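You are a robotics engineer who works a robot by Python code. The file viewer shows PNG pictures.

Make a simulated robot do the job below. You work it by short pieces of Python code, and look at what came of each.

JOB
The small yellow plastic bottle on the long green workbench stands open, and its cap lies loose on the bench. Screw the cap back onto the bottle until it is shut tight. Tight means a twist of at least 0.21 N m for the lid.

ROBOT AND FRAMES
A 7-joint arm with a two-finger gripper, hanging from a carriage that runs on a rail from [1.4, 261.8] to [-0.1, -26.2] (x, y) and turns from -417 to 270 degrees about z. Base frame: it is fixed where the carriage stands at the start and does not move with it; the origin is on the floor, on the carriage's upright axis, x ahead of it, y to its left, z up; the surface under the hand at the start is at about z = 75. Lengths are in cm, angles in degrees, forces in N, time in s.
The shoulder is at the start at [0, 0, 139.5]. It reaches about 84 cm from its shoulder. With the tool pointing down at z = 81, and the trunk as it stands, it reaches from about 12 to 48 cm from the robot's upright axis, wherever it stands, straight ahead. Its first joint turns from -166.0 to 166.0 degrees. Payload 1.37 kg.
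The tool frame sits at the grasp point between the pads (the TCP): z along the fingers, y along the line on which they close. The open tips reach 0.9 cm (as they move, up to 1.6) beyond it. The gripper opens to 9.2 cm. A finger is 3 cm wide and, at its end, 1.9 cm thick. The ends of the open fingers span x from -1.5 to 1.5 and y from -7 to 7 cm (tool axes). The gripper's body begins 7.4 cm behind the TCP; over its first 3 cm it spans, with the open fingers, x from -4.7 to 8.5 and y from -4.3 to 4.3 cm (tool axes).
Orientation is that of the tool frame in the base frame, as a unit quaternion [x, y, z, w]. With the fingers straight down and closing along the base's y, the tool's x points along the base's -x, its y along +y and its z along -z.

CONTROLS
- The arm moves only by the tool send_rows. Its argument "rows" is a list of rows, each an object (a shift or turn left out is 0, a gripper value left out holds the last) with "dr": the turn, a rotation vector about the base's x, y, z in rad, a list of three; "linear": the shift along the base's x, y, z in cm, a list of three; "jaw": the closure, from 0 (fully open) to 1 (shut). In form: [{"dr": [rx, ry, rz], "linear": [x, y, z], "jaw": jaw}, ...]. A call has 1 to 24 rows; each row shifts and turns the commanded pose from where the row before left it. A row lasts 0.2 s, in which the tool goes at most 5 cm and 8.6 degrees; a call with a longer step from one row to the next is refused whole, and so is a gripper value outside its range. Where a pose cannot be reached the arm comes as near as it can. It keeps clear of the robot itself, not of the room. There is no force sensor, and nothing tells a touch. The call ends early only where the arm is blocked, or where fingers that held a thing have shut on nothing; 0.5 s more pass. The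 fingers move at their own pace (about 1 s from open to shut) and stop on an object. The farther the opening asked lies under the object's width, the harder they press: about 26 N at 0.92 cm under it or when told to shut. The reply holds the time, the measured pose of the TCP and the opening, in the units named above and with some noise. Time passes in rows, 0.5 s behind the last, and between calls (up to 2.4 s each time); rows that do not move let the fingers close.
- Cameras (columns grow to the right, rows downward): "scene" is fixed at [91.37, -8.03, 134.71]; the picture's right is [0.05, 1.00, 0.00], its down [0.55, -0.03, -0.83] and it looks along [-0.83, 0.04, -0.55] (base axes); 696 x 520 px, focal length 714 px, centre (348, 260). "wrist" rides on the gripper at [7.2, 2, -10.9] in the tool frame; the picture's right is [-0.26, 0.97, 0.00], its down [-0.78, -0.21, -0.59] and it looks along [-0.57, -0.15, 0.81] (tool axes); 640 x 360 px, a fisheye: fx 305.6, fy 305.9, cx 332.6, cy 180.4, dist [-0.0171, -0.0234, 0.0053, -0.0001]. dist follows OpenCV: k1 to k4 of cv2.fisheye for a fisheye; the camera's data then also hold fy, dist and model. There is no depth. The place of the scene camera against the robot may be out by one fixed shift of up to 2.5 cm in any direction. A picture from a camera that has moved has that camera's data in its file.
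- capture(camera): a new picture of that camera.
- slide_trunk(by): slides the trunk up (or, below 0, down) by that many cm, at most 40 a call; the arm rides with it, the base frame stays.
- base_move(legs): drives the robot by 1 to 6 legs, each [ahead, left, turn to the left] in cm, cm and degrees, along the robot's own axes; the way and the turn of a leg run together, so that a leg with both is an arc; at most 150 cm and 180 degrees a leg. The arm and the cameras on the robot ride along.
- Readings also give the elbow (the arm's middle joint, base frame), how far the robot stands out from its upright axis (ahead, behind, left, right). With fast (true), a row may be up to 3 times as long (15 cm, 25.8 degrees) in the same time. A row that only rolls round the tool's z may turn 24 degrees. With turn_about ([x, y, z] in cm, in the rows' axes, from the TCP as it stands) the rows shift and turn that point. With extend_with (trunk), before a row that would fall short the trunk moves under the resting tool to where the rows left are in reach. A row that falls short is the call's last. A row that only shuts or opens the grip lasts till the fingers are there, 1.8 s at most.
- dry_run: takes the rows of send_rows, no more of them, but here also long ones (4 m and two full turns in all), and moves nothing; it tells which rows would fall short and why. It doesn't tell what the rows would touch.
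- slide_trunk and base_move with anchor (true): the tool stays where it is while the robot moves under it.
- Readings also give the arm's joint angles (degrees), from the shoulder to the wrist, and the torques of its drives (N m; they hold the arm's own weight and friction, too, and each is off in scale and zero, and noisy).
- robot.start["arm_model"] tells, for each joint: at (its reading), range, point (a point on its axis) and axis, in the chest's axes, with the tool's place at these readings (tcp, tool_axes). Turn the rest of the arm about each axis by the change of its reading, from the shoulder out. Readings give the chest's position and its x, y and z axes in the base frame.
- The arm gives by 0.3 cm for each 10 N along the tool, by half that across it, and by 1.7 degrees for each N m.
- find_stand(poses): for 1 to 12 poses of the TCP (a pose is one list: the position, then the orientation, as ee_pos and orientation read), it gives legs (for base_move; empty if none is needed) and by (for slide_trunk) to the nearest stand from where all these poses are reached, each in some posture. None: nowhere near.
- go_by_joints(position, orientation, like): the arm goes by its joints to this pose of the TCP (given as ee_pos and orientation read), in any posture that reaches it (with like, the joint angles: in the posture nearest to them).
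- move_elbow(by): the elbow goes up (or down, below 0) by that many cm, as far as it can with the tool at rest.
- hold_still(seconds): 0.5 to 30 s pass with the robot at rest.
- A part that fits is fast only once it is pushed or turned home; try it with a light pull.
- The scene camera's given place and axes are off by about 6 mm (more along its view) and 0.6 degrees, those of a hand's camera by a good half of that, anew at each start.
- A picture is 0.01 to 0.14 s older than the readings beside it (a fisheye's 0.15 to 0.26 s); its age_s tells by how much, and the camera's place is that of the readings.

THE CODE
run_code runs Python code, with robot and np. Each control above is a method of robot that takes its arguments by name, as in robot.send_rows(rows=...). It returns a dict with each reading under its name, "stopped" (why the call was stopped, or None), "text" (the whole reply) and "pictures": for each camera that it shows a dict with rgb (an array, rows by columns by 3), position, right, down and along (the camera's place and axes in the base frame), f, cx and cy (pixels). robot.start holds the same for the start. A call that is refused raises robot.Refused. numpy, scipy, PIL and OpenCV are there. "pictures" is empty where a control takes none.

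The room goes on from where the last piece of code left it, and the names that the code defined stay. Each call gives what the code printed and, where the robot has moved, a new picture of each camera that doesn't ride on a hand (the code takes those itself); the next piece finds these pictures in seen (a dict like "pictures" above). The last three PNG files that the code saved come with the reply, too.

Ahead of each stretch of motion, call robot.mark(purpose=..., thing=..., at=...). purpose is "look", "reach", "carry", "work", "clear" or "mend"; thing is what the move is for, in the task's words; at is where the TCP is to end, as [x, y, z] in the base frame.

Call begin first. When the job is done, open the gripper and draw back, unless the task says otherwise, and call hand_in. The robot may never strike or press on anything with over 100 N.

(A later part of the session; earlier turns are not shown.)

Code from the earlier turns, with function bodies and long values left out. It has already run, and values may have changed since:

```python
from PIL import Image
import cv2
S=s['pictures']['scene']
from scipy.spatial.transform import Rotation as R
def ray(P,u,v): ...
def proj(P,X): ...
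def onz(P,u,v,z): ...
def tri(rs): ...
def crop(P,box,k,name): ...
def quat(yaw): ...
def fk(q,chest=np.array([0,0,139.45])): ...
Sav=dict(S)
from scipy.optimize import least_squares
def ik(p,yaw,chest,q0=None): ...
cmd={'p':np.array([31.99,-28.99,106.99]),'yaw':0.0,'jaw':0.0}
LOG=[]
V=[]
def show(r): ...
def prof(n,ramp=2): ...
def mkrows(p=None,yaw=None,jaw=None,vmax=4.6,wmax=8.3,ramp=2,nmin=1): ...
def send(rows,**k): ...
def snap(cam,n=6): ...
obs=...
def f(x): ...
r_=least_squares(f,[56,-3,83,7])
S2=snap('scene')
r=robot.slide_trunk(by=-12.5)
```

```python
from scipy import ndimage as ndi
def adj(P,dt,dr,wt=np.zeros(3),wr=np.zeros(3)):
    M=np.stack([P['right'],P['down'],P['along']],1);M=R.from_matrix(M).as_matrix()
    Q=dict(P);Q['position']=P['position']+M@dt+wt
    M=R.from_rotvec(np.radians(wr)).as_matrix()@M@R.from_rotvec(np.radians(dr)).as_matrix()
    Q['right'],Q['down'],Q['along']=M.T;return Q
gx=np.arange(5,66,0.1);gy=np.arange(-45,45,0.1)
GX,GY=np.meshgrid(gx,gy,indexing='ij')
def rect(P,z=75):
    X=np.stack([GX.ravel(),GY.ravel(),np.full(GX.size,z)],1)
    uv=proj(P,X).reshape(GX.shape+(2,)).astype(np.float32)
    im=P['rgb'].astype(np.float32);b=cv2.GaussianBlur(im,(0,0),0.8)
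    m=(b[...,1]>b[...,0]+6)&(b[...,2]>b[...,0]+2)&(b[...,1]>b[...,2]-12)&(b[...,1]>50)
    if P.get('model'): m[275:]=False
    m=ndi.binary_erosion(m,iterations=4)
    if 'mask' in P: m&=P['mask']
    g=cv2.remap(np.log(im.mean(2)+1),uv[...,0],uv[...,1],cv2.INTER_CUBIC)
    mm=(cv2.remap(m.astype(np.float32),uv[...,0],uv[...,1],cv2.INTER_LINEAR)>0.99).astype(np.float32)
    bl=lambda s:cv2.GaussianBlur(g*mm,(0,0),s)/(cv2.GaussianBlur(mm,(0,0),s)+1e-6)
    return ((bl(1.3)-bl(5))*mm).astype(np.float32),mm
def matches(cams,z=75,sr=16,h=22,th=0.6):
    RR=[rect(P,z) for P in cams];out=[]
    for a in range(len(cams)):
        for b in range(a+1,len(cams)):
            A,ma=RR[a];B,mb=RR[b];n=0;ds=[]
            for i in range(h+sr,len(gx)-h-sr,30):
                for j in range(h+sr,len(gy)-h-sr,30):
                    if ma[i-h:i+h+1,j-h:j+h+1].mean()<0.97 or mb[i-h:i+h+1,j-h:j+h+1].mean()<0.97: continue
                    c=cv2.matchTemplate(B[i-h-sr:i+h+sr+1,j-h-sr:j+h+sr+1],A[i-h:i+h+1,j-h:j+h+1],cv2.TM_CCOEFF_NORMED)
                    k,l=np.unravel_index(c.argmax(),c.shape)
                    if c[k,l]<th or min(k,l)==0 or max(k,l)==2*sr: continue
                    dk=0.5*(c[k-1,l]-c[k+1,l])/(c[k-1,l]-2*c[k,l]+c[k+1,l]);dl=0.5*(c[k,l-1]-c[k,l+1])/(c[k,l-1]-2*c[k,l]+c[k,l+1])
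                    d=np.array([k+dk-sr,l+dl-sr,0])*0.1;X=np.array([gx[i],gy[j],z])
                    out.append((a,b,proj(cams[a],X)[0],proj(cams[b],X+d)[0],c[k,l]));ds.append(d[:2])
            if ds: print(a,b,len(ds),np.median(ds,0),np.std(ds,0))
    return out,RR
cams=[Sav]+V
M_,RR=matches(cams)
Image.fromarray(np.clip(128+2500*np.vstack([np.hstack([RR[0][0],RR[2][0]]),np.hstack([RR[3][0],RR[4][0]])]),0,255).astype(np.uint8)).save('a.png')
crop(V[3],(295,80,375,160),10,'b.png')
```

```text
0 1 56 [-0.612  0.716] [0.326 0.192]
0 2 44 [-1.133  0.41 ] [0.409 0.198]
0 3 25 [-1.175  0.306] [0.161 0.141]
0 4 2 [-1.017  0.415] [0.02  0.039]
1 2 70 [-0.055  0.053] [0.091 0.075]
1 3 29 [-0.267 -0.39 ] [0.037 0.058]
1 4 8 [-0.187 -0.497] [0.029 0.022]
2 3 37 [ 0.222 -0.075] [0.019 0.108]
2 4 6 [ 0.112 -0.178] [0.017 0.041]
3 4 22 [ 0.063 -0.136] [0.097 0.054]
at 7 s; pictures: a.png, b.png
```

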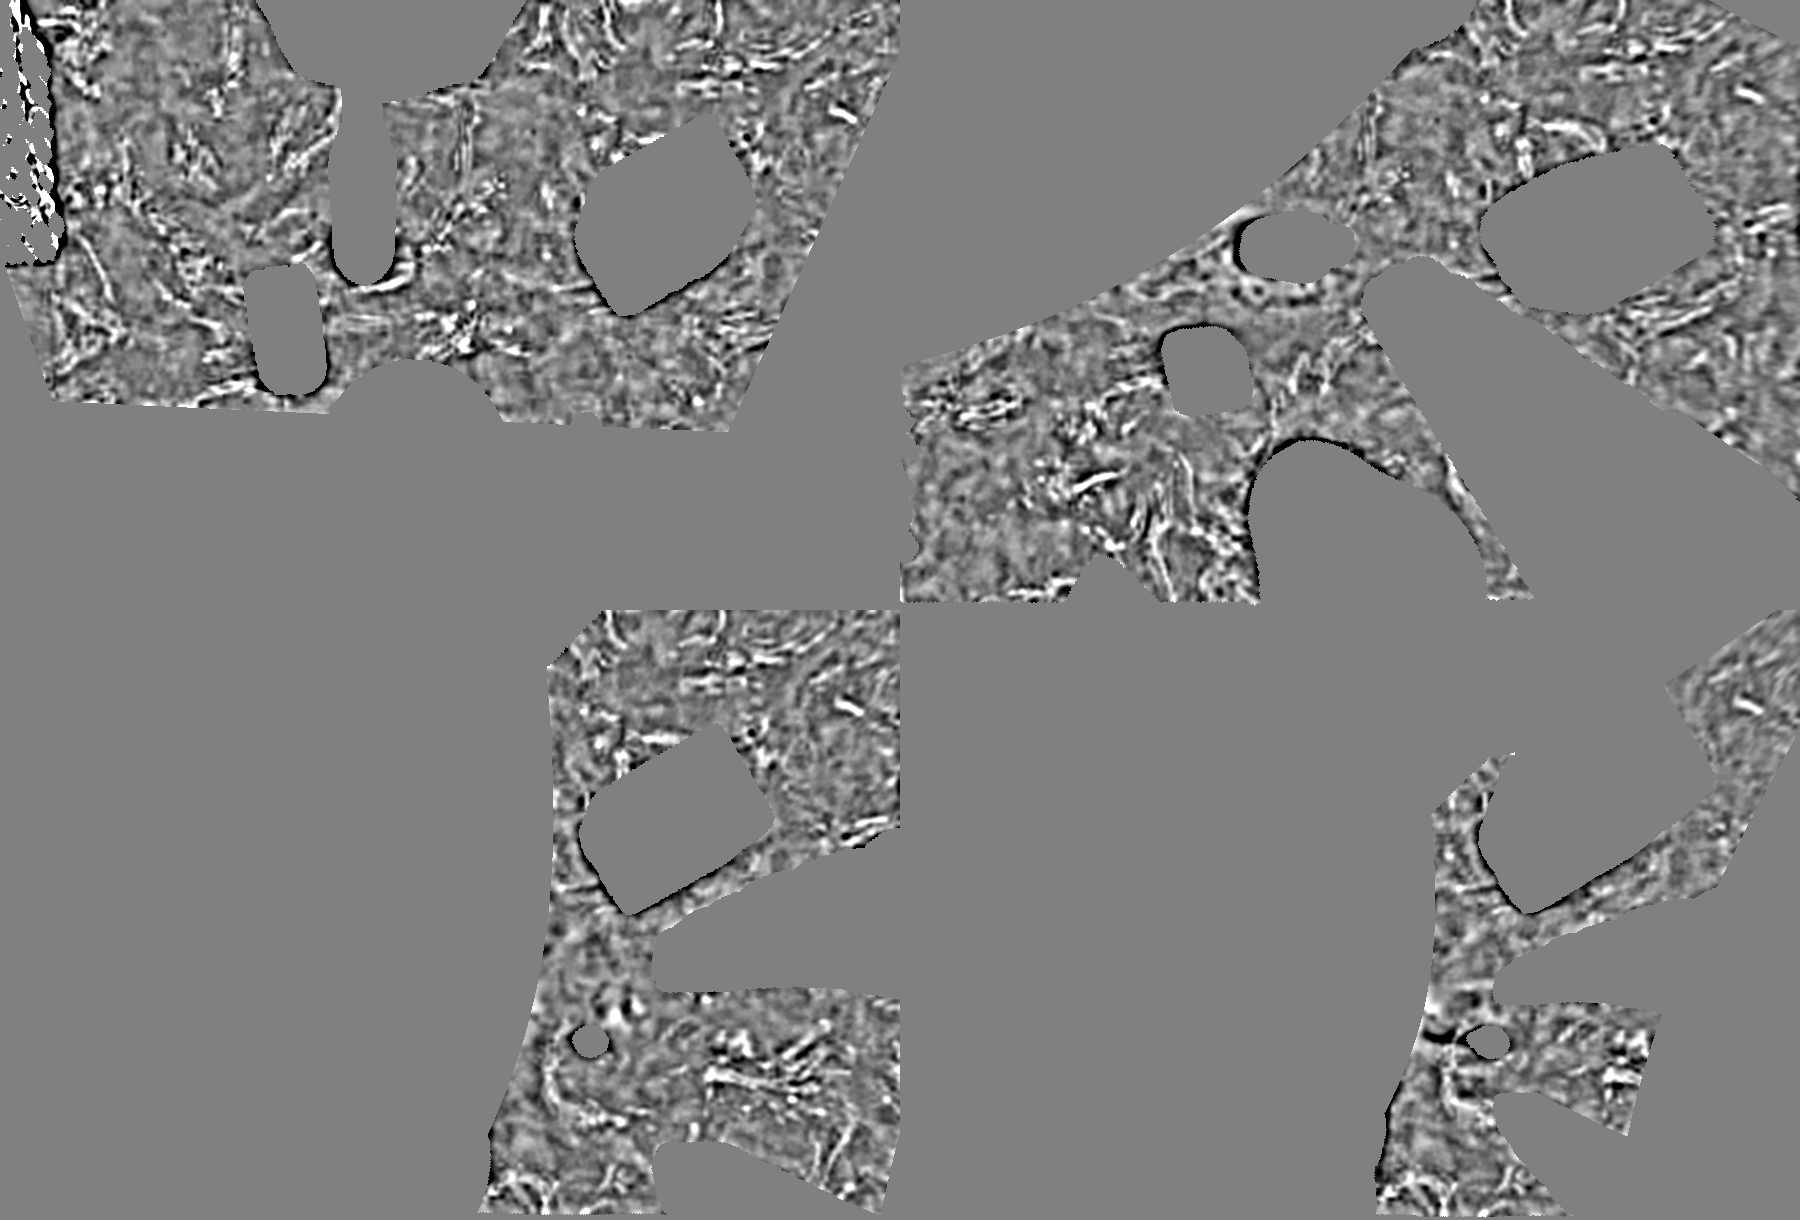

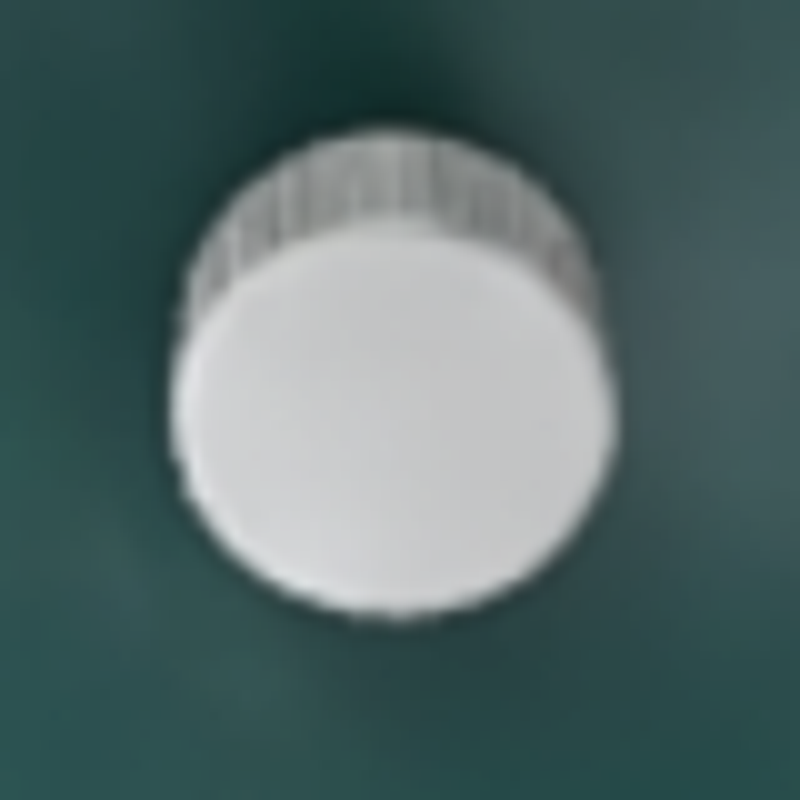

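```python
def rays(P,uv):
    uv=np.atleast_2d(np.array(uv,float))
    if P.get('model')=='fisheye':
        K=np.array([[P['f'],0,P['cx']],[0,P['fy'],P['cy']],[0,0,1.]])
        xy=cv2.fisheye.undistortPoints(uv[:,None,:].copy(),K,np.array(P['dist'],float))[:,0]
    else: xy=(uv-[P['cx'],P['cy']])/P['f']
    d=xy[:,:1]*P['right']+xy[:,1:]*P['down']+P['along']
    return d/np.linalg.norm(d,axis=1)[:,None]
def onzs(P,uv,z):
    d=rays(P,uv);return P['position']+d*((z-P['position'][2])/d[:,2])[:,None]
def build(x,cams):
    out=[adj(cams[0],x[6:9],x[9:12])]
    for i,P in enumerate(cams[1:]): out.append(adj(P,x[0:3],x[3:6],x[13+6*i:16+6*i],x[16+6*i:19+6*i]))
    return out
def BA(cams,M,extra=None,ne=0,e0=[]):
    n=len(cams)-1;G={}
    for a,b,u,v,c in M:G.setdefault((a,b),[]).append(np.r_[u,v])
    G={k:np.array(v) for k,v in G.items()}
    sig=np.r_[[.25]*3,[.3]*3,[1.5]*3,[.6]*3,.4,([.05]*3+[.08]*3)*n]
    def f(x):
        C=build(x,cams);res=[]
        for (a,b),m in G.items():
            e=(proj(C[a],onzs(C[b],m[:,2:],75+x[12]))-m[:,:2]).ravel()/0.3
            res.append(np.sign(e)*np.sqrt(4*np.log1p(e*e/4)))
        if extra: res.append(extra(C,x[len(sig):],75+x[12]))
        return np.r_[np.concatenate(res),x[:len(sig)]/sig]
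    x0=np.r_[np.zeros(len(sig)),e0]
    if 'XB' in globals(): x0[:13]=XB[:13]
    r=least_squares(f,x0,x_scale=np.r_[sig,[.1]*len(e0)])
    sd=np.sqrt(np.diag(np.linalg.inv(r.jac.T@r.jac)))
    print('rms',np.sqrt(np.mean(r.fun**2)));print('handeye',r.x[:6],sd[:6]);print('scene',r.x[6:12],sd[6:12]);print('table',75+r.x[12],sd[12]);print(r.x[13:len(sig)].reshape(-1,6))
    if extra: print('extra',r.x[len(sig):],sd[len(sig):])
    return r.x
XB=BA(cams,M_);C=build(XB,cams)
M_,RR=matches(C,75+XB[12],sr=5,th=0.55)
XB=BA(cams,M_);C=build(XB,cams)
print('mouth',tri([ray(C[0],316.2,311.8),ray(C[1],515.3,12.6),ray(C[2],458.3,65.3)]))
print('cap',tri([ray(C[1],579.8,99.3),ray(C[3],333.3,66.8),ray(C[4],334,122)]))
```

```text
rms 0.513495845886848
handeye [ 0.027  0.195  0.156  0.355 -0.2    0.045] [0.088 0.147 0.178 0.054 0.111 0.148]
scene [ 1.266 -0.605  0.396 -0.123 -0.674 -0.481] [0.245 0.188 0.237 0.038 0.158 0.098]
table 75.01524501957931 0.21920010912897725
[[ 0.022 -0.022 -0.006 -0.028  0.03   0.127]
 [-0.041  0.015 -0.041  0.012 -0.014 -0.302]
 [ 0.052 -0.04   0.042 -0.043  0.017  0.132]
 [-0.033  0.046  0.005  0.029  0.01   0.032]]
0 1 50 [ 0.003 -0.003] [0.019 0.024]
0 2 59 [-0.008  0.001] [0.026 0.021]
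0 3 39 [-0.019 -0.002] [0.026 0.027]
0 4 11 [-0.024 -0.005] [0.029 0.033]
1 2 71 [ 0.006 -0.005] [0.021 0.024]
1 3 34 [ 0.    -0.033] [0.036 0.042]
1 4 12 [-0.008 -0.011] [0.034 0.015]
2 3 42 [-0.002  0.001] [0.017 0.016]
2 4 7 [-0.005  0.013] [0.007 0.012]
3 4 25 [ 0.003 -0.002] [0.039 0.023]
rms 0.5018863421326017
handeye [ 0.012  0.204  0.168  0.374 -0.191  0.08 ] [0.087 0.147 0.178 0.05  0.11  0.147]
scene [ 1.134 -0.599  0.402 -0.115 -0.589 -0.494] [0.242 0.186 0.234 0.035 0.156 0.097]
table 75.02664841975532 0.21868164627116343
[[ 0.022 -0.02  -0.012 -0.035  0.039  0.131]
 [-0.039  0.011 -0.039  0.014 -0.    -0.305]
 [ 0.056 -0.037  0.049 -0.043  0.018  0.128]
 [-0.039  0.045  0.002  0.045  0.007  0.033]]
mouth (array([29.839, -8.255, 87.886]), [np.float64(0.0066470116029491355), np.float64(0.02794855711018163), np.float64(0.02939481853788384)])
cap (array([48.053, 13.686, 76.591]), [np.float64(0.06477507454835774), np.float64(0.05988222097740287), np.float64(0.02753120366323522)])
at 7 s; pictures: none, as the robot has not moved
```

```python
from scipy.spatial import ConvexHull
def circ(c,r,z,n=90):
    t=np.linspace(0,2*np.pi,n,endpoint=False);return np.stack([c[0]+r*np.cos(t),c[1]+r*np.sin(t),np.full(n,z)],1)
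def radial_edges(img,c,r0,r1,angs,sign=-1):
    out=[];rr=np.arange(r0,r1,0.1)
    for a in np.radians(angs):
        p=ndi.map_coordinates(img,[c[1]+rr*np.sin(a),c[0]+rr*np.cos(a)],order=1)
        g=sign*ndi.gaussian_filter1d(p,6,order=1);k=g.argmax();out.append([c[0]+rr[k]*np.cos(a),c[1]+rr[k]*np.sin(a)])
    return np.array(out)
def hulld(uv,pts):
    H=ConvexHull(uv).equations;return (pts@H[:,:2].T+H[:,2]).max(1)
red=lambda P:P['rgb'].astype(float).mean(2)
E={1:radial_edges(red(cams[1]),(577.7,98.7),5.5,11,np.arange(0,360,20)),3:radial_edges(red(cams[3]),(333.3,65.7),11,19,np.r_[0:230:10,330:360:10]),4:radial_edges(red(cams[4]),(334,117),18,29,np.arange(0,360,6))}
def f(x): return np.concatenate([hulld(proj(C[i],np.r_[circ(x,x[2],75+XB[12]),circ(x,x[2],75+XB[12]+x[3])]),e) for i,e in E.items()])
r_=least_squares(f,[48,13.7,1.3,1.7],loss='soft_l1',f_scale=.3);print(r_.x,r_.fun.std());CAP=r_.x
def overlay(P,box,k,name,curves,cols=[(255,0,0),(0,0,255),(255,0,255),(0,255,255)]):
    im=np.array(Image.fromarray(P['rgb']).crop(box).resize(((box[2]-box[0])*k,(box[3]-box[1])*k),Image.BICUBIC))
    for i,X in enumerate(curves):
        for u,v in (proj(P,X) if np.shape(X)[-1]==3 else X): cv2.circle(im,(int((u+.5-box[0])*k),int((v+.5-box[1])*k)),1,cols[i%len(cols)],-1)
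    Image.fromarray(im).save(name)
r=LOG[-1][1];Rt=R.from_quat(r['orientation']).as_matrix();pt=np.array(r['ee_pos'])
tips=[pt+np.array([[x,s*3.03,1.4] for x in np.linspace(-1.5,1.5,13)])@Rt.T for s in(-1,1)]
overlay(C[4],(210,80,460,220),5,'a.png',[circ(CAP,CAP[2],75.03),circ(CAP,CAP[2],75.03+CAP[3])]+tips)
r=LOG[1][1];Rt=R.from_quat(r['orientation']).as_matrix();pt=np.array(r['ee_pos'])
tips=[pt+np.array([[x,s,1.4] for x in np.linspace(-1.5,1.5,13)])@Rt.T for s in(-3.03,3.03,-4.9)]
Q=dict(C[0]);Q['rgb']=S2['rgb'];overlay(Q,(530,300,660,450),6,'b.png',tips)
```

```text
[48.094 13.701  1.277  1.556] 0.431281210291288
at 7 s; pictures: a.png, b.png
```

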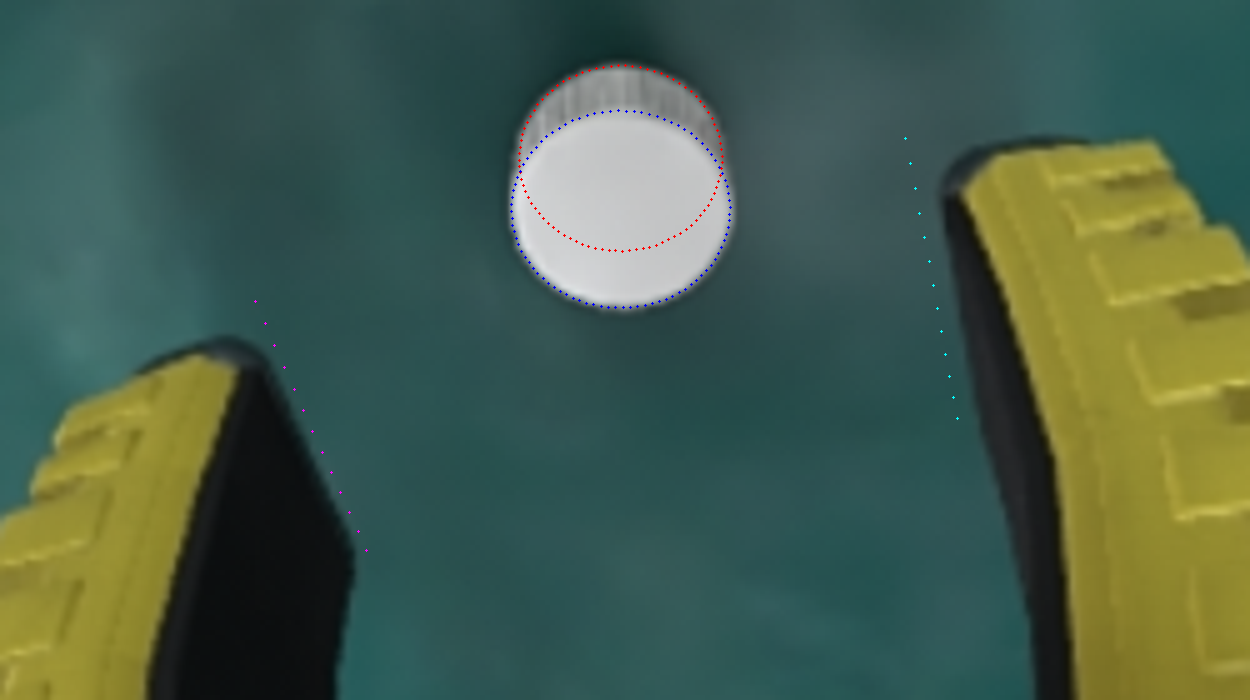

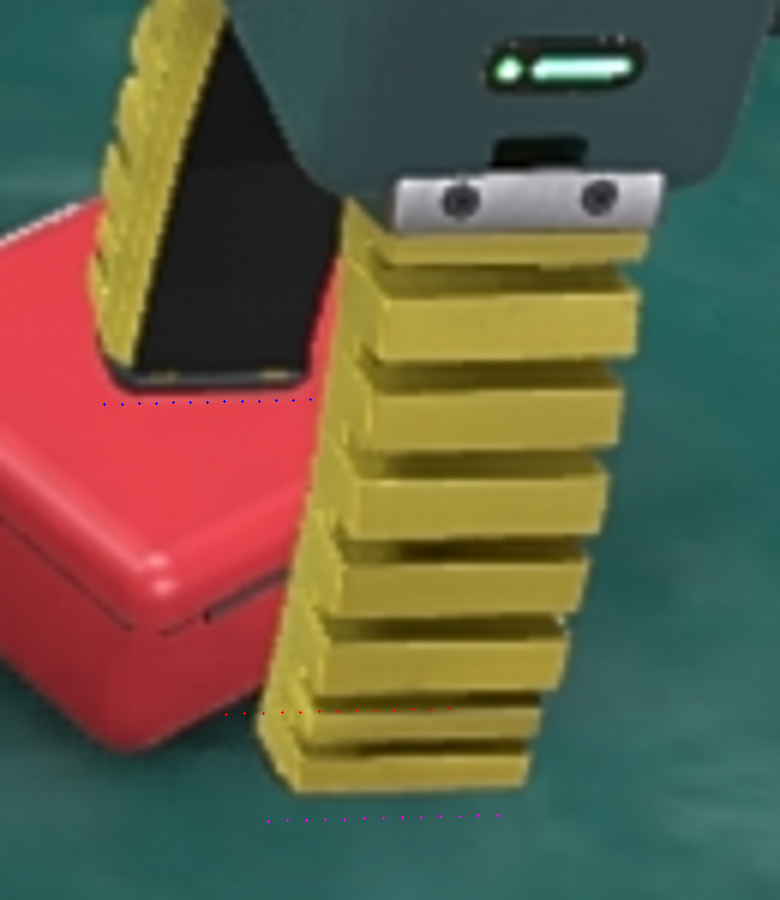

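```python
robot.mark(purpose='reach',thing='cap',at=[48.1,13.65,76.8])
rows=mkrows([48.1,13.65,76.8],90,jaw=0.55,vmax=1.5,ramp=2)+[{'jaw':1.0}]
d=robot.dry_run(rows=rows)['text'];print(d)
if 'every row' in d:
    r=send(rows)
    V.append(snap('wrist'));crop(V[-1],(0,0,640,360),2,'w.png');crop(V[-1],(260,100,420,240),6,'a.png')
```

```text
every row is in reach
t 8.7 pos [48.07, 13.9, 76.88] ypr [90.    0.08 -0.08] gap 1.36 stop None
   q [-23.0, 24.7, 30.1, 27.0, -0.2, -81.7, -67.0] tau [-0.15, 13.06, 11.31, 6.46, -0.84, 0.09, -0.02] elbow [19.7, 8.26, 106.99] chest [-0.04, -0.02, 126.99]
at 9 s; pictures: scene, w.png, a.png
```

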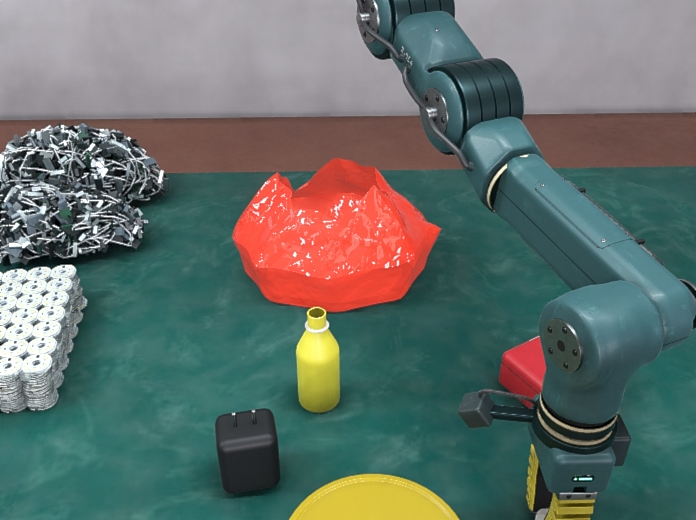

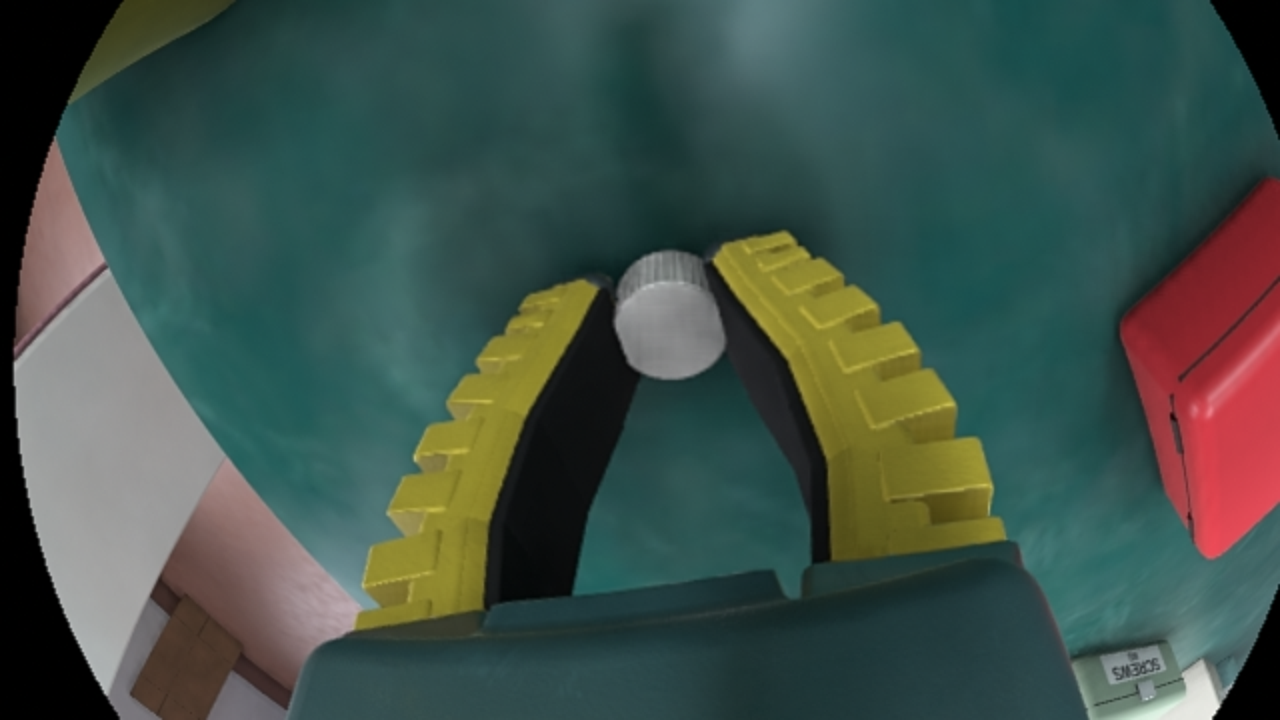

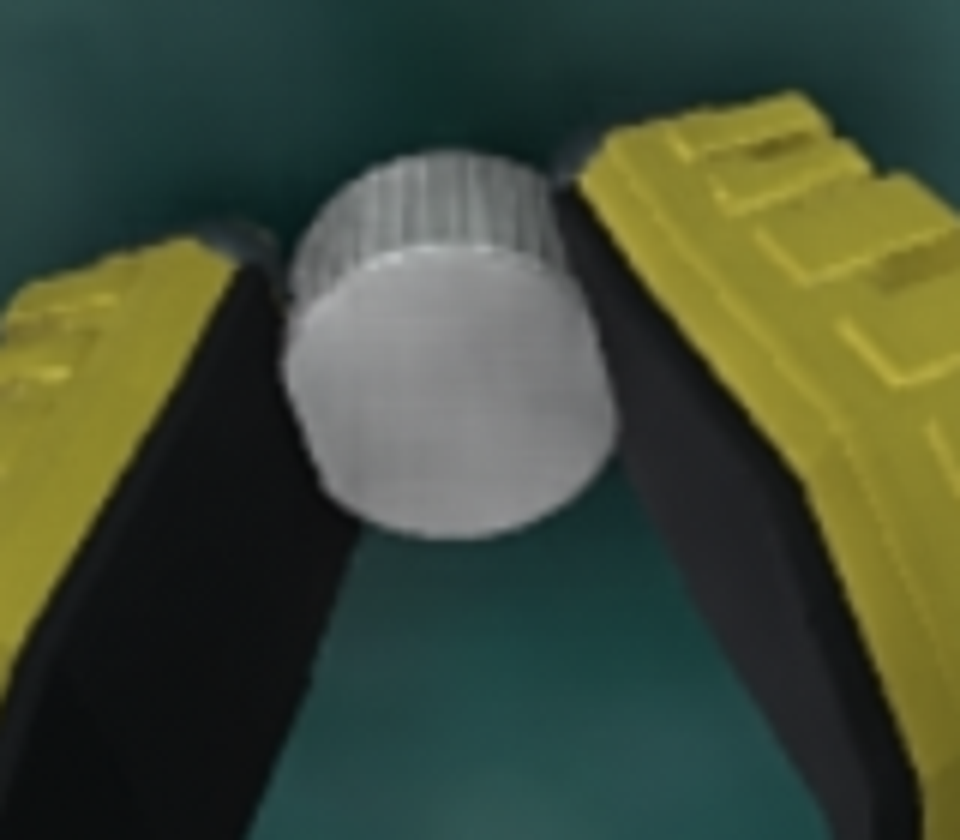

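```python
robot.mark(purpose='carry',thing='cap',at=[29.85,-8.25,89.3])
r=robot.slide_trunk(by=13.5);cmd['p']=cmd['p']+[0,0,13.5];LOG.append((dict(cmd),r));show(r)
V.append(snap('wrist'));crop(V[-1],(0,0,640,360),2,'w.png');S5=snap('scene')
def toolcam():
    P=adj(V[0],XB[:3],XB[3:6]);Rt=R.from_quat(robot.start['orientation']).as_matrix()
    N=dict(V[0]);N['position']=np.mean([R.from_quat(l[1]['orientation']).inv().apply(v['position']-l[1]['ee_pos']) for l,v in zip(LOG[:5],V[1:6])],0)
    for k in('right','down','along'):N[k]=np.mean([R.from_quat(l[1]['orientation']).inv().apply(v[k]) for l,v in zip(LOG[:5],V[1:6])],0)
    return N
N=toolcam();print({k:N[k] for k in('position','right','down','along')})
def capmodel(x,rad=None,h=None):
    rad=rad or CAP[2];h=h or CAP[3]
    Rm=R.from_rotvec(np.radians([x[3],x[4],0])).as_matrix()
    return [circ([0,0],rad,z,120)@Rm.T+x[:3] for z in(-h/2,h/2)]
def fitcap(P,x0=[0,0,1.05,0,0],name='a.png'):
    T=adj(N,XB[:3],XB[3:6]);T['rgb']=P['rgb'];g=red(P)
    c=proj(T,np.array(x0[:3]))[0]
    e=radial_edges(g,c,22,38,np.r_[35:125:4,205:300:4])
    f=lambda x:np.r_[hulld(proj(T,np.vstack(capmodel(x))),e)/.2,x[3]/3,x[4]/10]
    r=least_squares(f,x0,loss='soft_l1');print('cap in tool',r.x,r.fun.std(),np.sqrt(np.diag(np.linalg.inv(r.jac.T@r.jac))))
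    overlay(T,(285,110,385,210),9,name,capmodel(r.x));return r.x
print(fitcap(V[-2],name='b.png'));CT=fitcap(V[-1])
```

```text
t 10.9 pos [48.13, 13.76, 90.33] ypr [90.    0.08 -0.08] gap 1.28 stop None
   q [-22.9, 24.6, 31.6, 25.0, -0.2, -81.1, -67.0] tau [-0.37, 14.36, 11.97, 6.85, -0.98, -0.21, -0.14] elbow [19.7, 8.37, 120.5] chest [0.02, -0.11, 140.4]
{'position': array([  7.25 ,   1.943, -10.91 ]), 'right': array([-0.262,  0.965, -0.   ]), 'down': array([-0.78 , -0.212, -0.589]), 'along': array([-0.568, -0.154,  0.808])}
cap in tool [-0.096  0.021  1.163  1.751 -1.752] 0.700329650873255 [0.027 0.008 0.036 1.036 2.048]
[-0.096  0.021  1.163  1.751 -1.752]
cap in tool [-0.08   0.016  1.223  2.16  -3.63 ] 0.7604101361878943 [0.043 0.013 0.06  1.116 2.617]
at 11 s; pictures: scene, w.png, b.png, a.png
```

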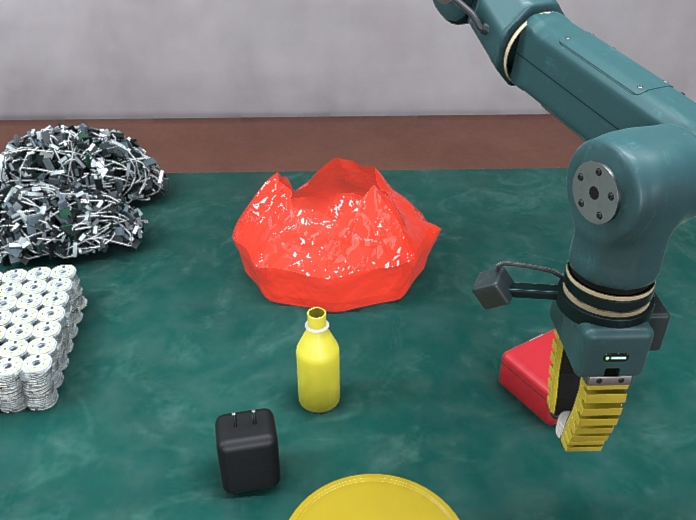

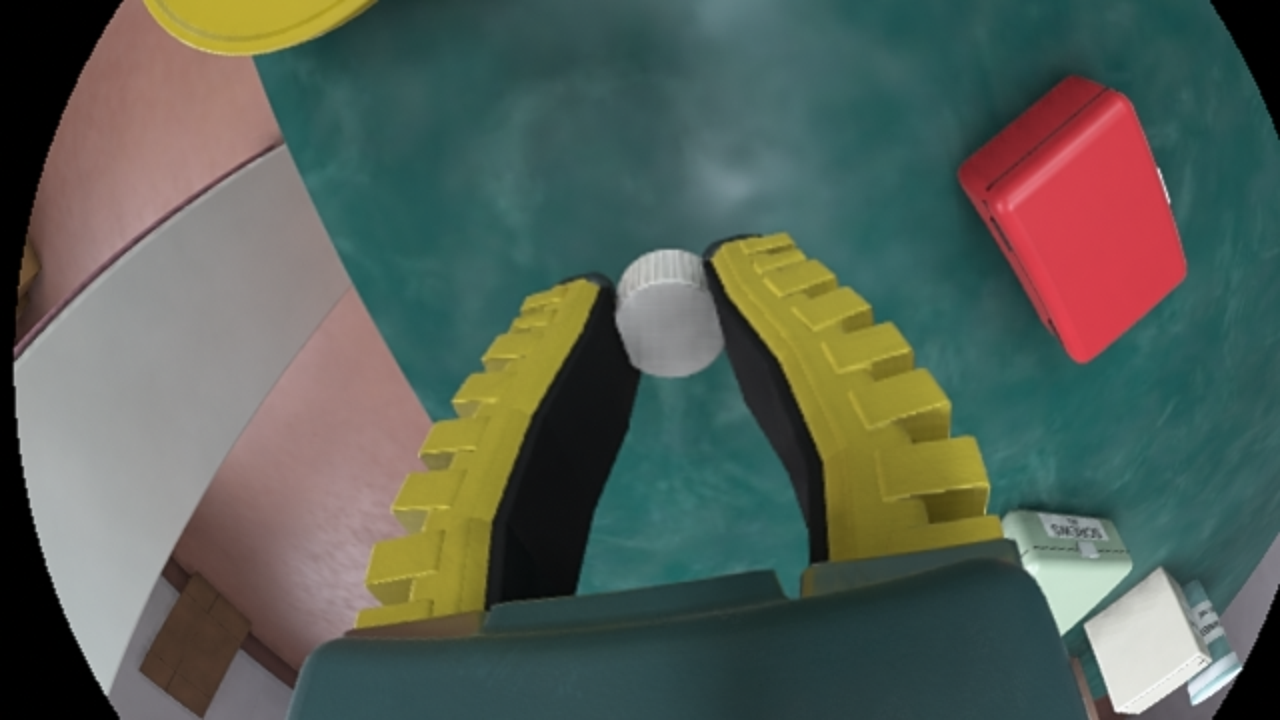

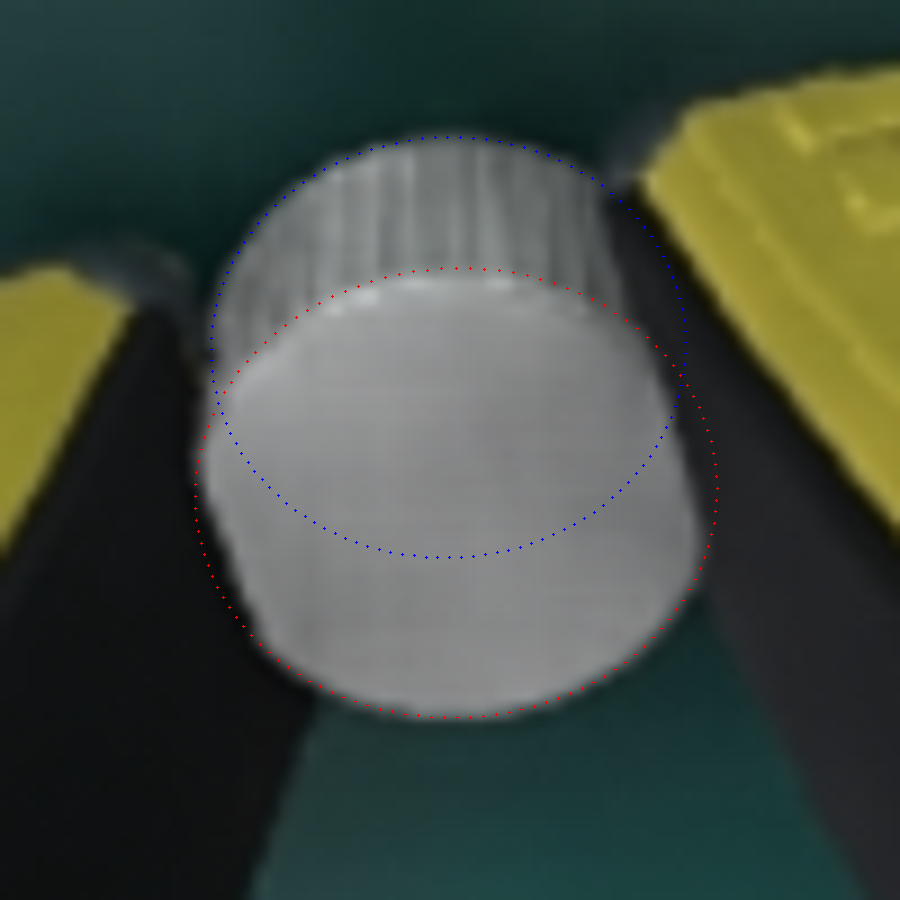

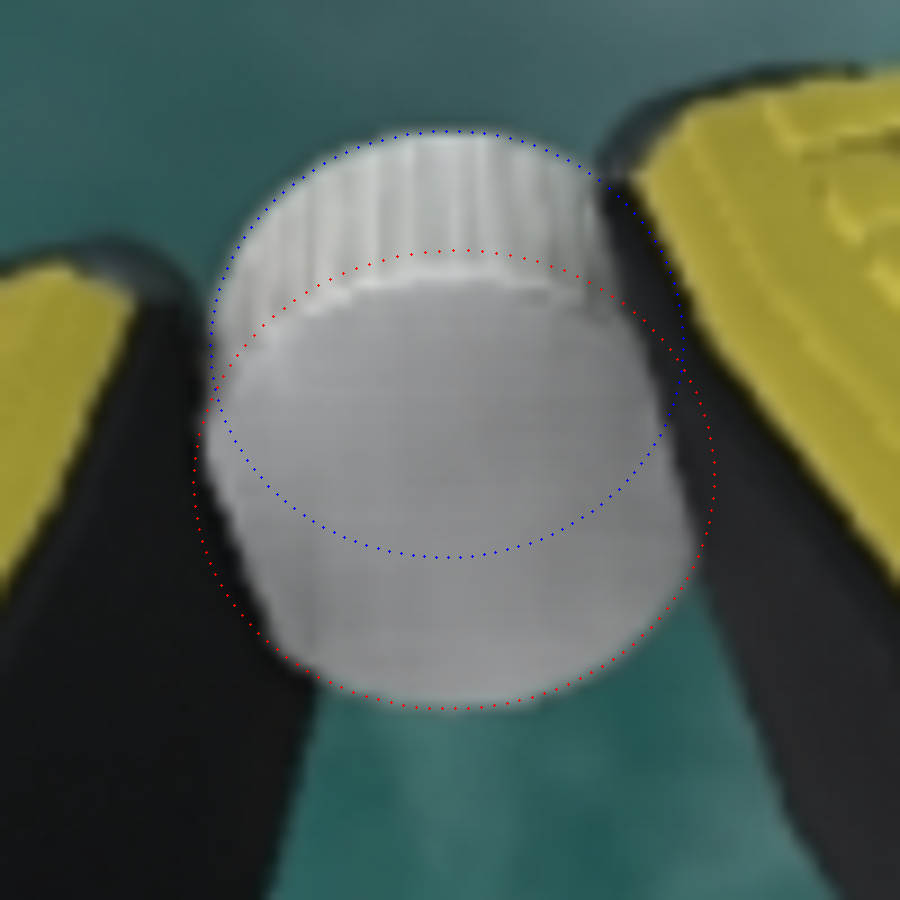

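```python
rows=mkrows([32.4,-5.2,91.8],155,ramp=2)
d=robot.dry_run(rows=rows)['text'];print(d)
if 'every row' in d:
    r=send(rows)
    V.append(snap('wrist'));crop(V[-1],(0,0,640,360),2,'w.png');S6=snap('scene');crop(S6,(270,230,410,370),7,'a.png')
```

```text
every row is in reach
t 13.4 pos [32.51, -5.22, 91.87] ypr [155.04   0.06  -0.25] gap 1.28 stop None
   q [-1.3, -30.8, 61.4, 63.9, 0.2, -94.4, -153.7] tau [0.03, 5.52, 10.4, 6.92, -0.86, -0.15, -0.09] elbow [2.86, -0.02, 115.35] chest [0.02, -0.11, 140.41]
at 13 s; pictures: scene, w.png, a.png
```

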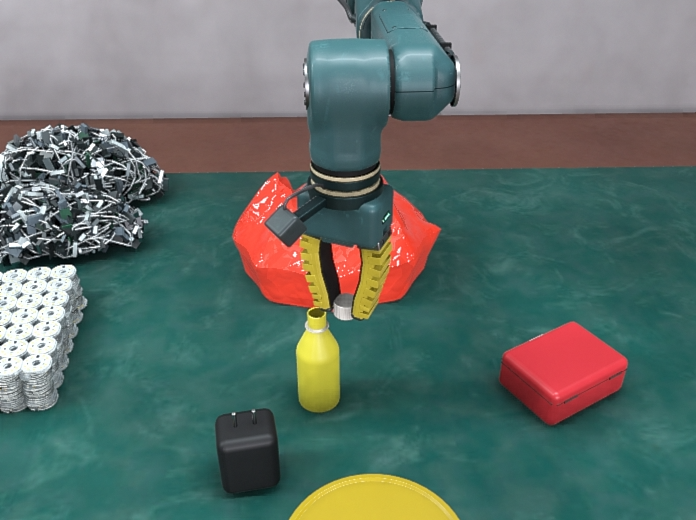

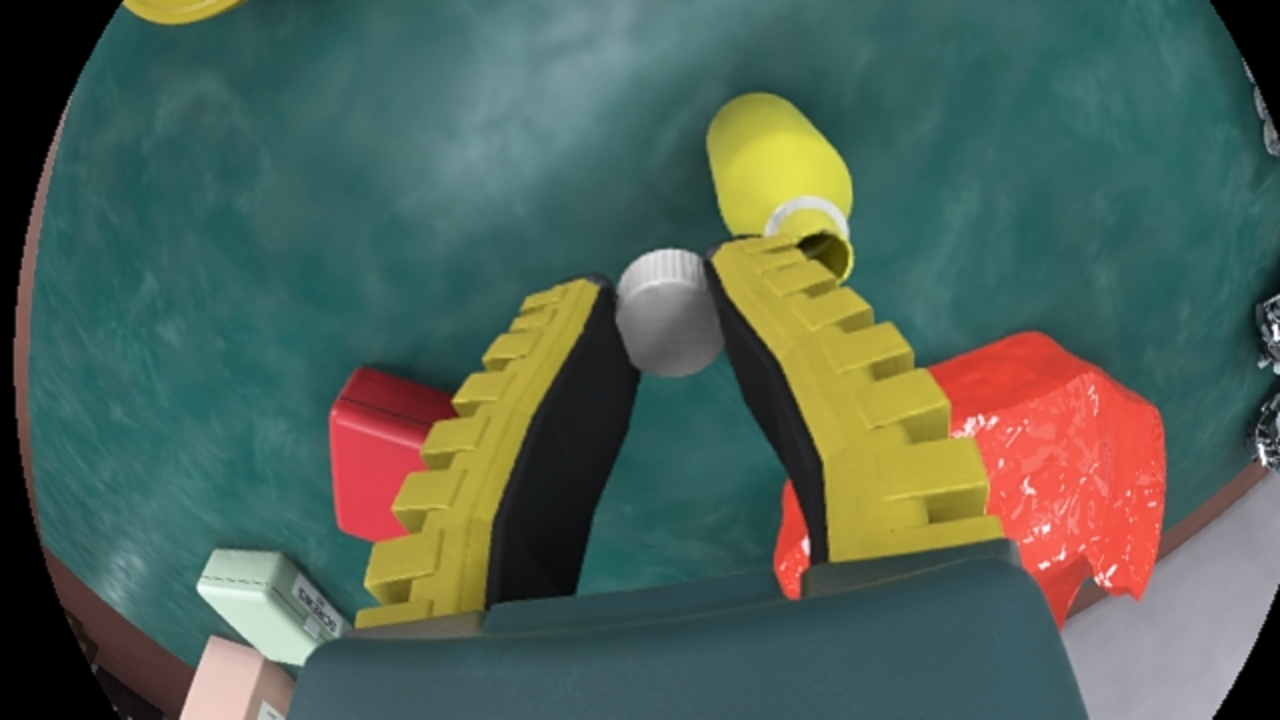

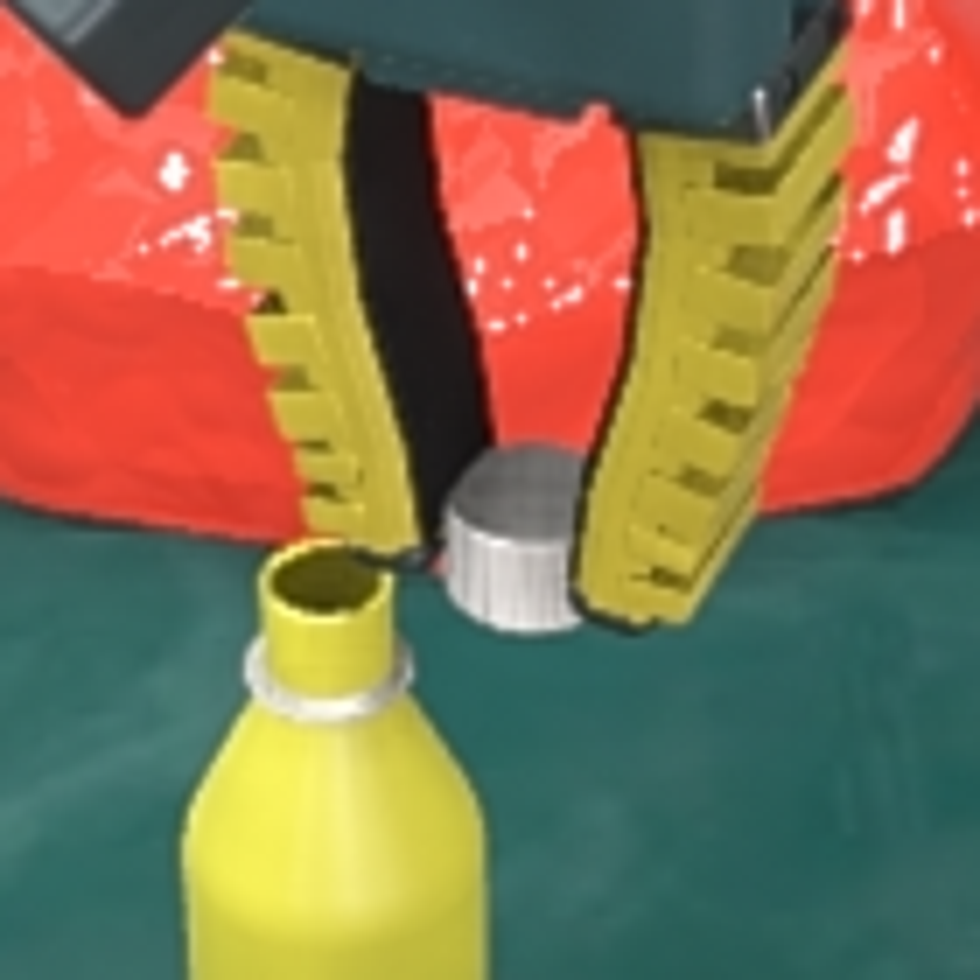

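```python
cams=[Sav]+V
x0=np.r_[XB[:13+24],np.zeros(6*(len(V)-4))];C=build(x0,cams)
M_,RR=matches(C,75+XB[12],sr=7,th=0.6)
grn=lambda P:P['rgb'].astype(float)[...,1]
EM={0:radial_edges(grn(cams[0]),(316.2,312),3,9,np.arange(0,360,15),+1),1:radial_edges(grn(cams[1]),(515.3,12.6),4,8.5,np.arange(0,360,15),+1),2:radial_edges(grn(cams[2]),(458.3,65.3),6,11,np.arange(0,360,15),+1),7:radial_edges(grn(cams[7]),(409.5,130),10,17,np.r_[-100:20:6],+1)}
ES=radial_edges(S6['rgb'].astype(float)[...,2],(345,306.5),9,17,np.r_[65:155:6,190:300:6])
EW=radial_edges(red(cams[7]),(335,156),22,38,np.r_[45:125:4,205:300:4])
def extra(C,y,zt):
    res=[]
    for i,e in EM.items(): res.append(hulld(proj(C[i],circ(y[0:2],y[3],y[2])),e)/.5)
    for i,e in E.items(): res.append(hulld(proj(C[i],np.r_[circ(y[4:6],y[6],zt),circ(y[4:6],y[6],zt+y[7])]),e)/.6)
    X=np.vstack(capmodel(y[8:13],y[6],y[7]))
    res+= [hulld(proj(C[0],X),ES)/.5,hulld(proj(C[7],X),EW)/.4,y[11:13]/3]
    e=np.concatenate(res);return np.sign(e)*np.sqrt(4*np.log1p(e*e/4))
XB=BA(cams,M_,extra,13,[29.84,-8.25,87.9,.85,48.09,13.7,1.28,1.56,32.5,-5.2,90.7,0,0]);C=build(XB,cams);Y=XB[-13:]
print('mouth - cap',Y[:3]-Y[8:11],'cap - tcp',Y[8:11]-LOG[-1][1]['ee_pos'])
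cur=[circ(Y,1.06,Y[2]),circ(Y,1.3,Y[2]-1.7),circ(Y,2.4,75+XB[12]+.3),np.vstack(capmodel(Y[8:13],Y[6],Y[7]))]
overlay(C[7],(290,35,450,200),6,'a.png',cur+[EM[7]])
Q=dict(C[0]);Q['rgb']=S6['rgb'];overlay(Q,(285,285,375,420),8,'b.png',cur)
```

```text
0 1 50 [ 0.002 -0.003] [0.02  0.023]
0 2 60 [-0.001  0.   ] [0.016 0.019]
0 3 37 [-0.005  0.001] [0.022 0.026]
0 4 10 [-0.006  0.002] [0.024 0.036]
0 5 5 [ 0.004 -0.019] [0.029 0.02 ]
0 6 35 [ 0.03  -0.005] [0.07  0.041]
0 7 79 [ 0.026 -0.033] [0.116 0.042]
1 2 71 [ 0.002 -0.004] [0.024 0.026]
1 3 33 [ 0.002 -0.02 ] [0.03  0.035]
1 4 12 [-0.001 -0.013] [0.021 0.016]
1 5 5 [ 0.007 -0.021] [0.014 0.021]
1 6 10 [-0.095  0.004] [0.035 0.053]
1 7 73 [-0.178 -0.009] [0.043 0.027]
2 3 42 [0.002 0.003] [0.013 0.015]
2 4 8 [ 0.003 -0.002] [0.008 0.02 ]
2 6 32 [ 0.028 -0.013] [0.025 0.046]
2 7 26 [-0.174 -0.06 ] [0.065 0.045]
3 4 28 [ 0.002 -0.003] [0.044 0.038]
3 5 11 [-0.006 -0.04 ] [0.04  0.025]
3 6 61 [0.014 0.002] [0.075 0.045]
3 7 48 [-0.207  0.007] [0.056 0.039]
4 5 15 [-0.002 -0.041] [0.051 0.018]
4 6 25 [-0.09   0.028] [0.089 0.061]
4 7 17 [-0.168  0.017] [0.039 0.036]
5 6 14 [-0.122  0.089] [0.037 0.036]
5 7 8 [-0.124  0.   ] [0.032 0.046]
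6 7 21 [-0.045  0.005] [0.064 0.047]
rms 0.6038078856743493
handeye [ 0.001  0.197  0.161  0.392 -0.205  0.071] [0.035 0.127 0.171 0.037 0.062 0.08 ]
scene [ 1.178 -0.66   0.457 -0.162 -0.633 -0.474] [0.111 0.179 0.15  0.021 0.083 0.05 ]
table 75.01928427623798 0.2118160020952459
[[ 0.031 -0.03  -0.022 -0.029  0.032  0.127]
 [-0.059  0.015 -0.076  0.028 -0.035 -0.326]
 [ 0.046 -0.013  0.016 -0.067  0.026  0.168]
 [-0.061  0.049 -0.019  0.054 -0.006  0.069]
 [-0.037  0.046 -0.012 -0.045 -0.049  0.091]
 [ 0.076 -0.068  0.049  0.035 -0.004  0.072]
 [ 0.005 -0.001  0.063 -0.067  0.012 -0.213]]
extra [29.861 -8.308 87.832  0.837 48.082 13.684  1.277  1.554 32.477 -5.132
 90.607  1.666  1.297] [0.031 0.031 0.211 0.007 0.049 0.05  0.008 0.032 0.034 0.033 0.212 1.296
 1.154]
mouth - cap [-2.616 -3.176 -2.775] cap - tcp [-0.033  0.088 -1.263]
at 13 s; pictures: a.png, b.png
```

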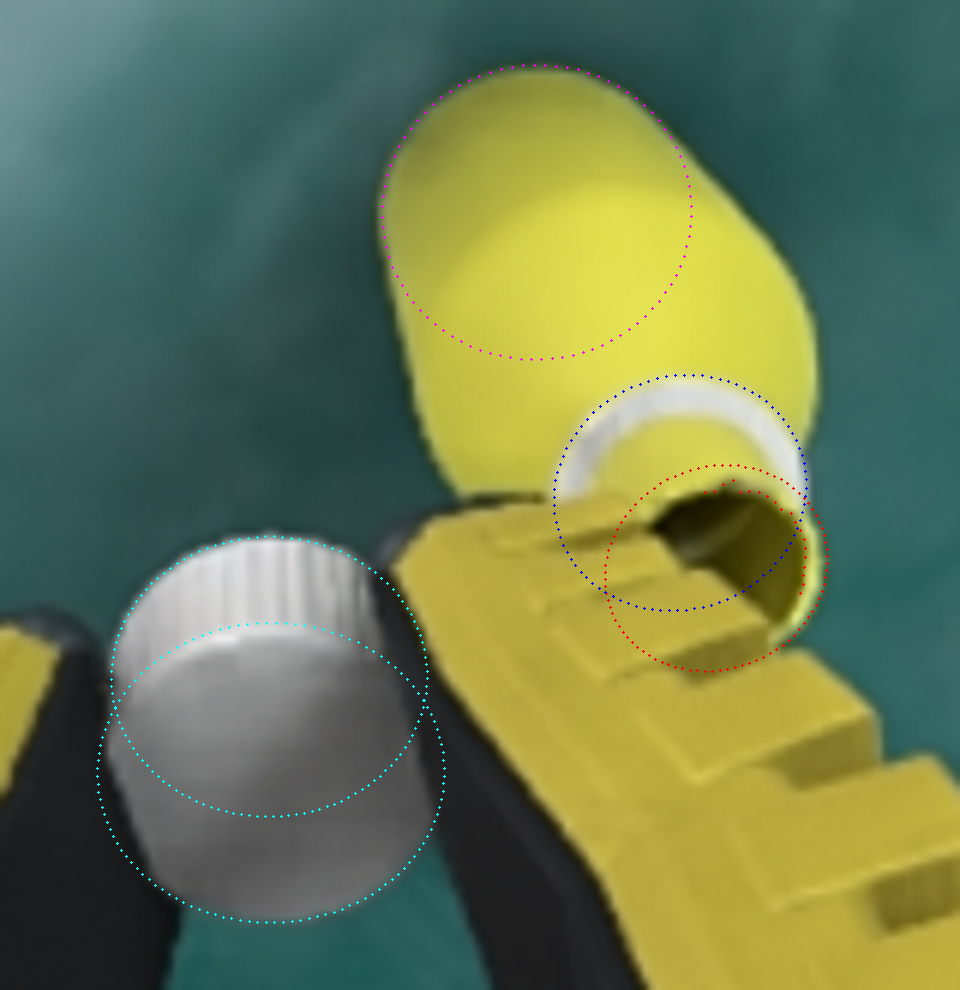

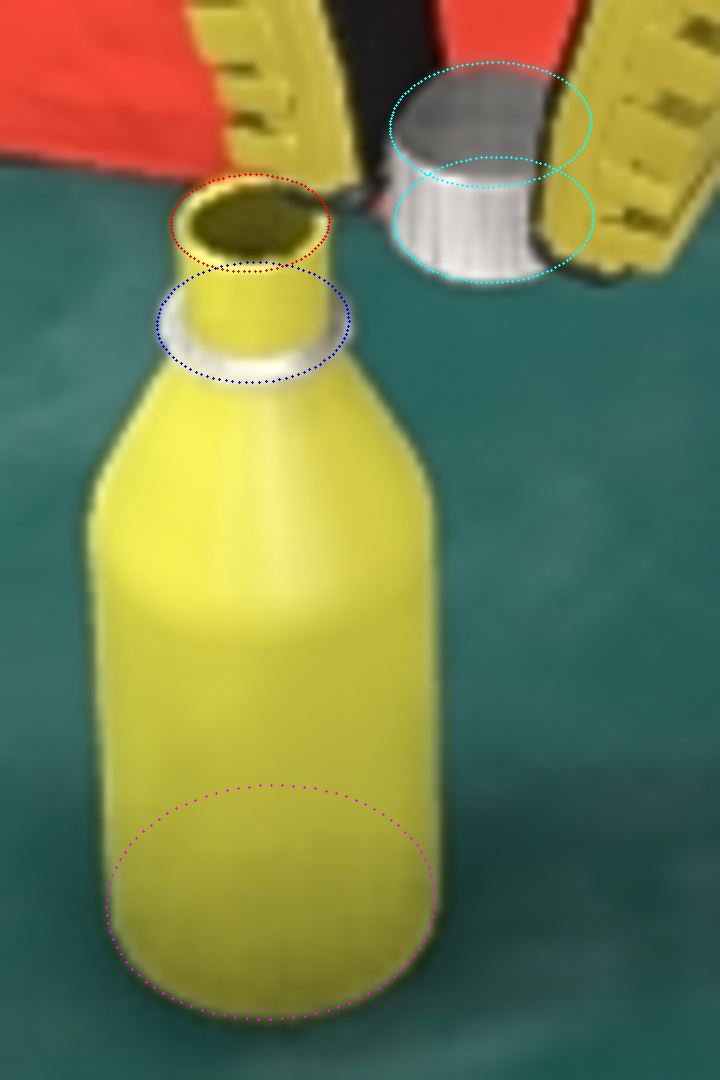

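```python
r=send(mkrows([29.81,-8.36,90.25],162,vmax=1.6,ramp=2))
def locate(P):
    Q=adj(P,XB[:3],XB[3:6]);m,_=matches([C[0],C[7],C[2],Q],75+XB[12],sr=7,th=0.6);m=[a for a in m if a[1]==3]
    X=np.array([onzs([C[0],C[7],C[2]][a[0]],a[2],75+XB[12])[0] for a in m]);uv=np.array([a[3] for a in m])
    f=lambda x:np.r_[(proj(adj(Q,np.zeros(3),np.zeros(3),x[:3],x[3:]),X)-uv).ravel()/.3,x[:3]/.1,x[3:]/.25]
    r=least_squares(f,np.zeros(6),loss='soft_l1');print('view corr',r.x,len(m));return adj(Q,np.zeros(3),np.zeros(3),r.x[:3],r.x[3:])
V.append(snap('wrist'));S7=snap('scene');P=locate(V[-1])
Q=dict(C[0]);Q['rgb']=S7['rgb']
c0=np.array(r['ee_pos'])+[0,.05,-1.25]
es=radial_edges(S7['rgb'].astype(float)[...,2],proj(Q,c0)[0],9,16,np.r_[65:155:6,190:300:6])
ew=radial_edges(P['rgb'].astype(float)[...,2],(335,156),25,36,np.r_[45:125:4,205:300:4])
def f(y):
    X=np.vstack(capmodel(y));return np.r_[hulld(proj(Q,X),es)/.5,hulld(proj(P,X),ew)/.4,y[3:]/3]
y=least_squares(f,np.r_[c0,0,0],loss='soft_l1').x;print('cap',y,'mouth-cap',Y[:3]-y[:3])
cur=cur[:3]+[np.vstack(capmodel(y))]
overlay(P,(270,35,400,200),6,'a.png',cur);overlay(Q,(280,275,360,360),11,'b.png',cur)
```

```text
t 14.7 pos [29.8, -8.33, 90.15] ypr [161.94   0.02   0.11] gap 1.26 stop None
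   q [4.4, -34.5, 60.4, 65.9, -0.1, -91.8, -166.3] tau [-0.18, 4.81, 9.91, 6.94, -0.98, -0.06, -0.18] elbow [1.2, -0.16, 115.14] chest [0.02, -0.11, 140.4]
0 1 79 [ 0.002 -0.001] [0.029 0.024]
0 2 60 [ 0.003 -0.   ] [0.015 0.016]
0 3 80 [-0.281 -0.026] [0.06  0.087]
1 2 27 [-0.016 -0.005] [0.022 0.017]
1 3 134 [-0.226 -0.172] [0.068 0.103]
2 3 27 [-0.125 -0.204] [0.034 0.039]
view corr [ 0.269  0.092  0.063 -0.006 -0.05   0.199] 241
cap [29.931 -8.247 89.081 -0.754  0.996] mouth-cap [-0.07  -0.061 -1.249]
at 15 s; pictures: scene, a.png, b.png
```

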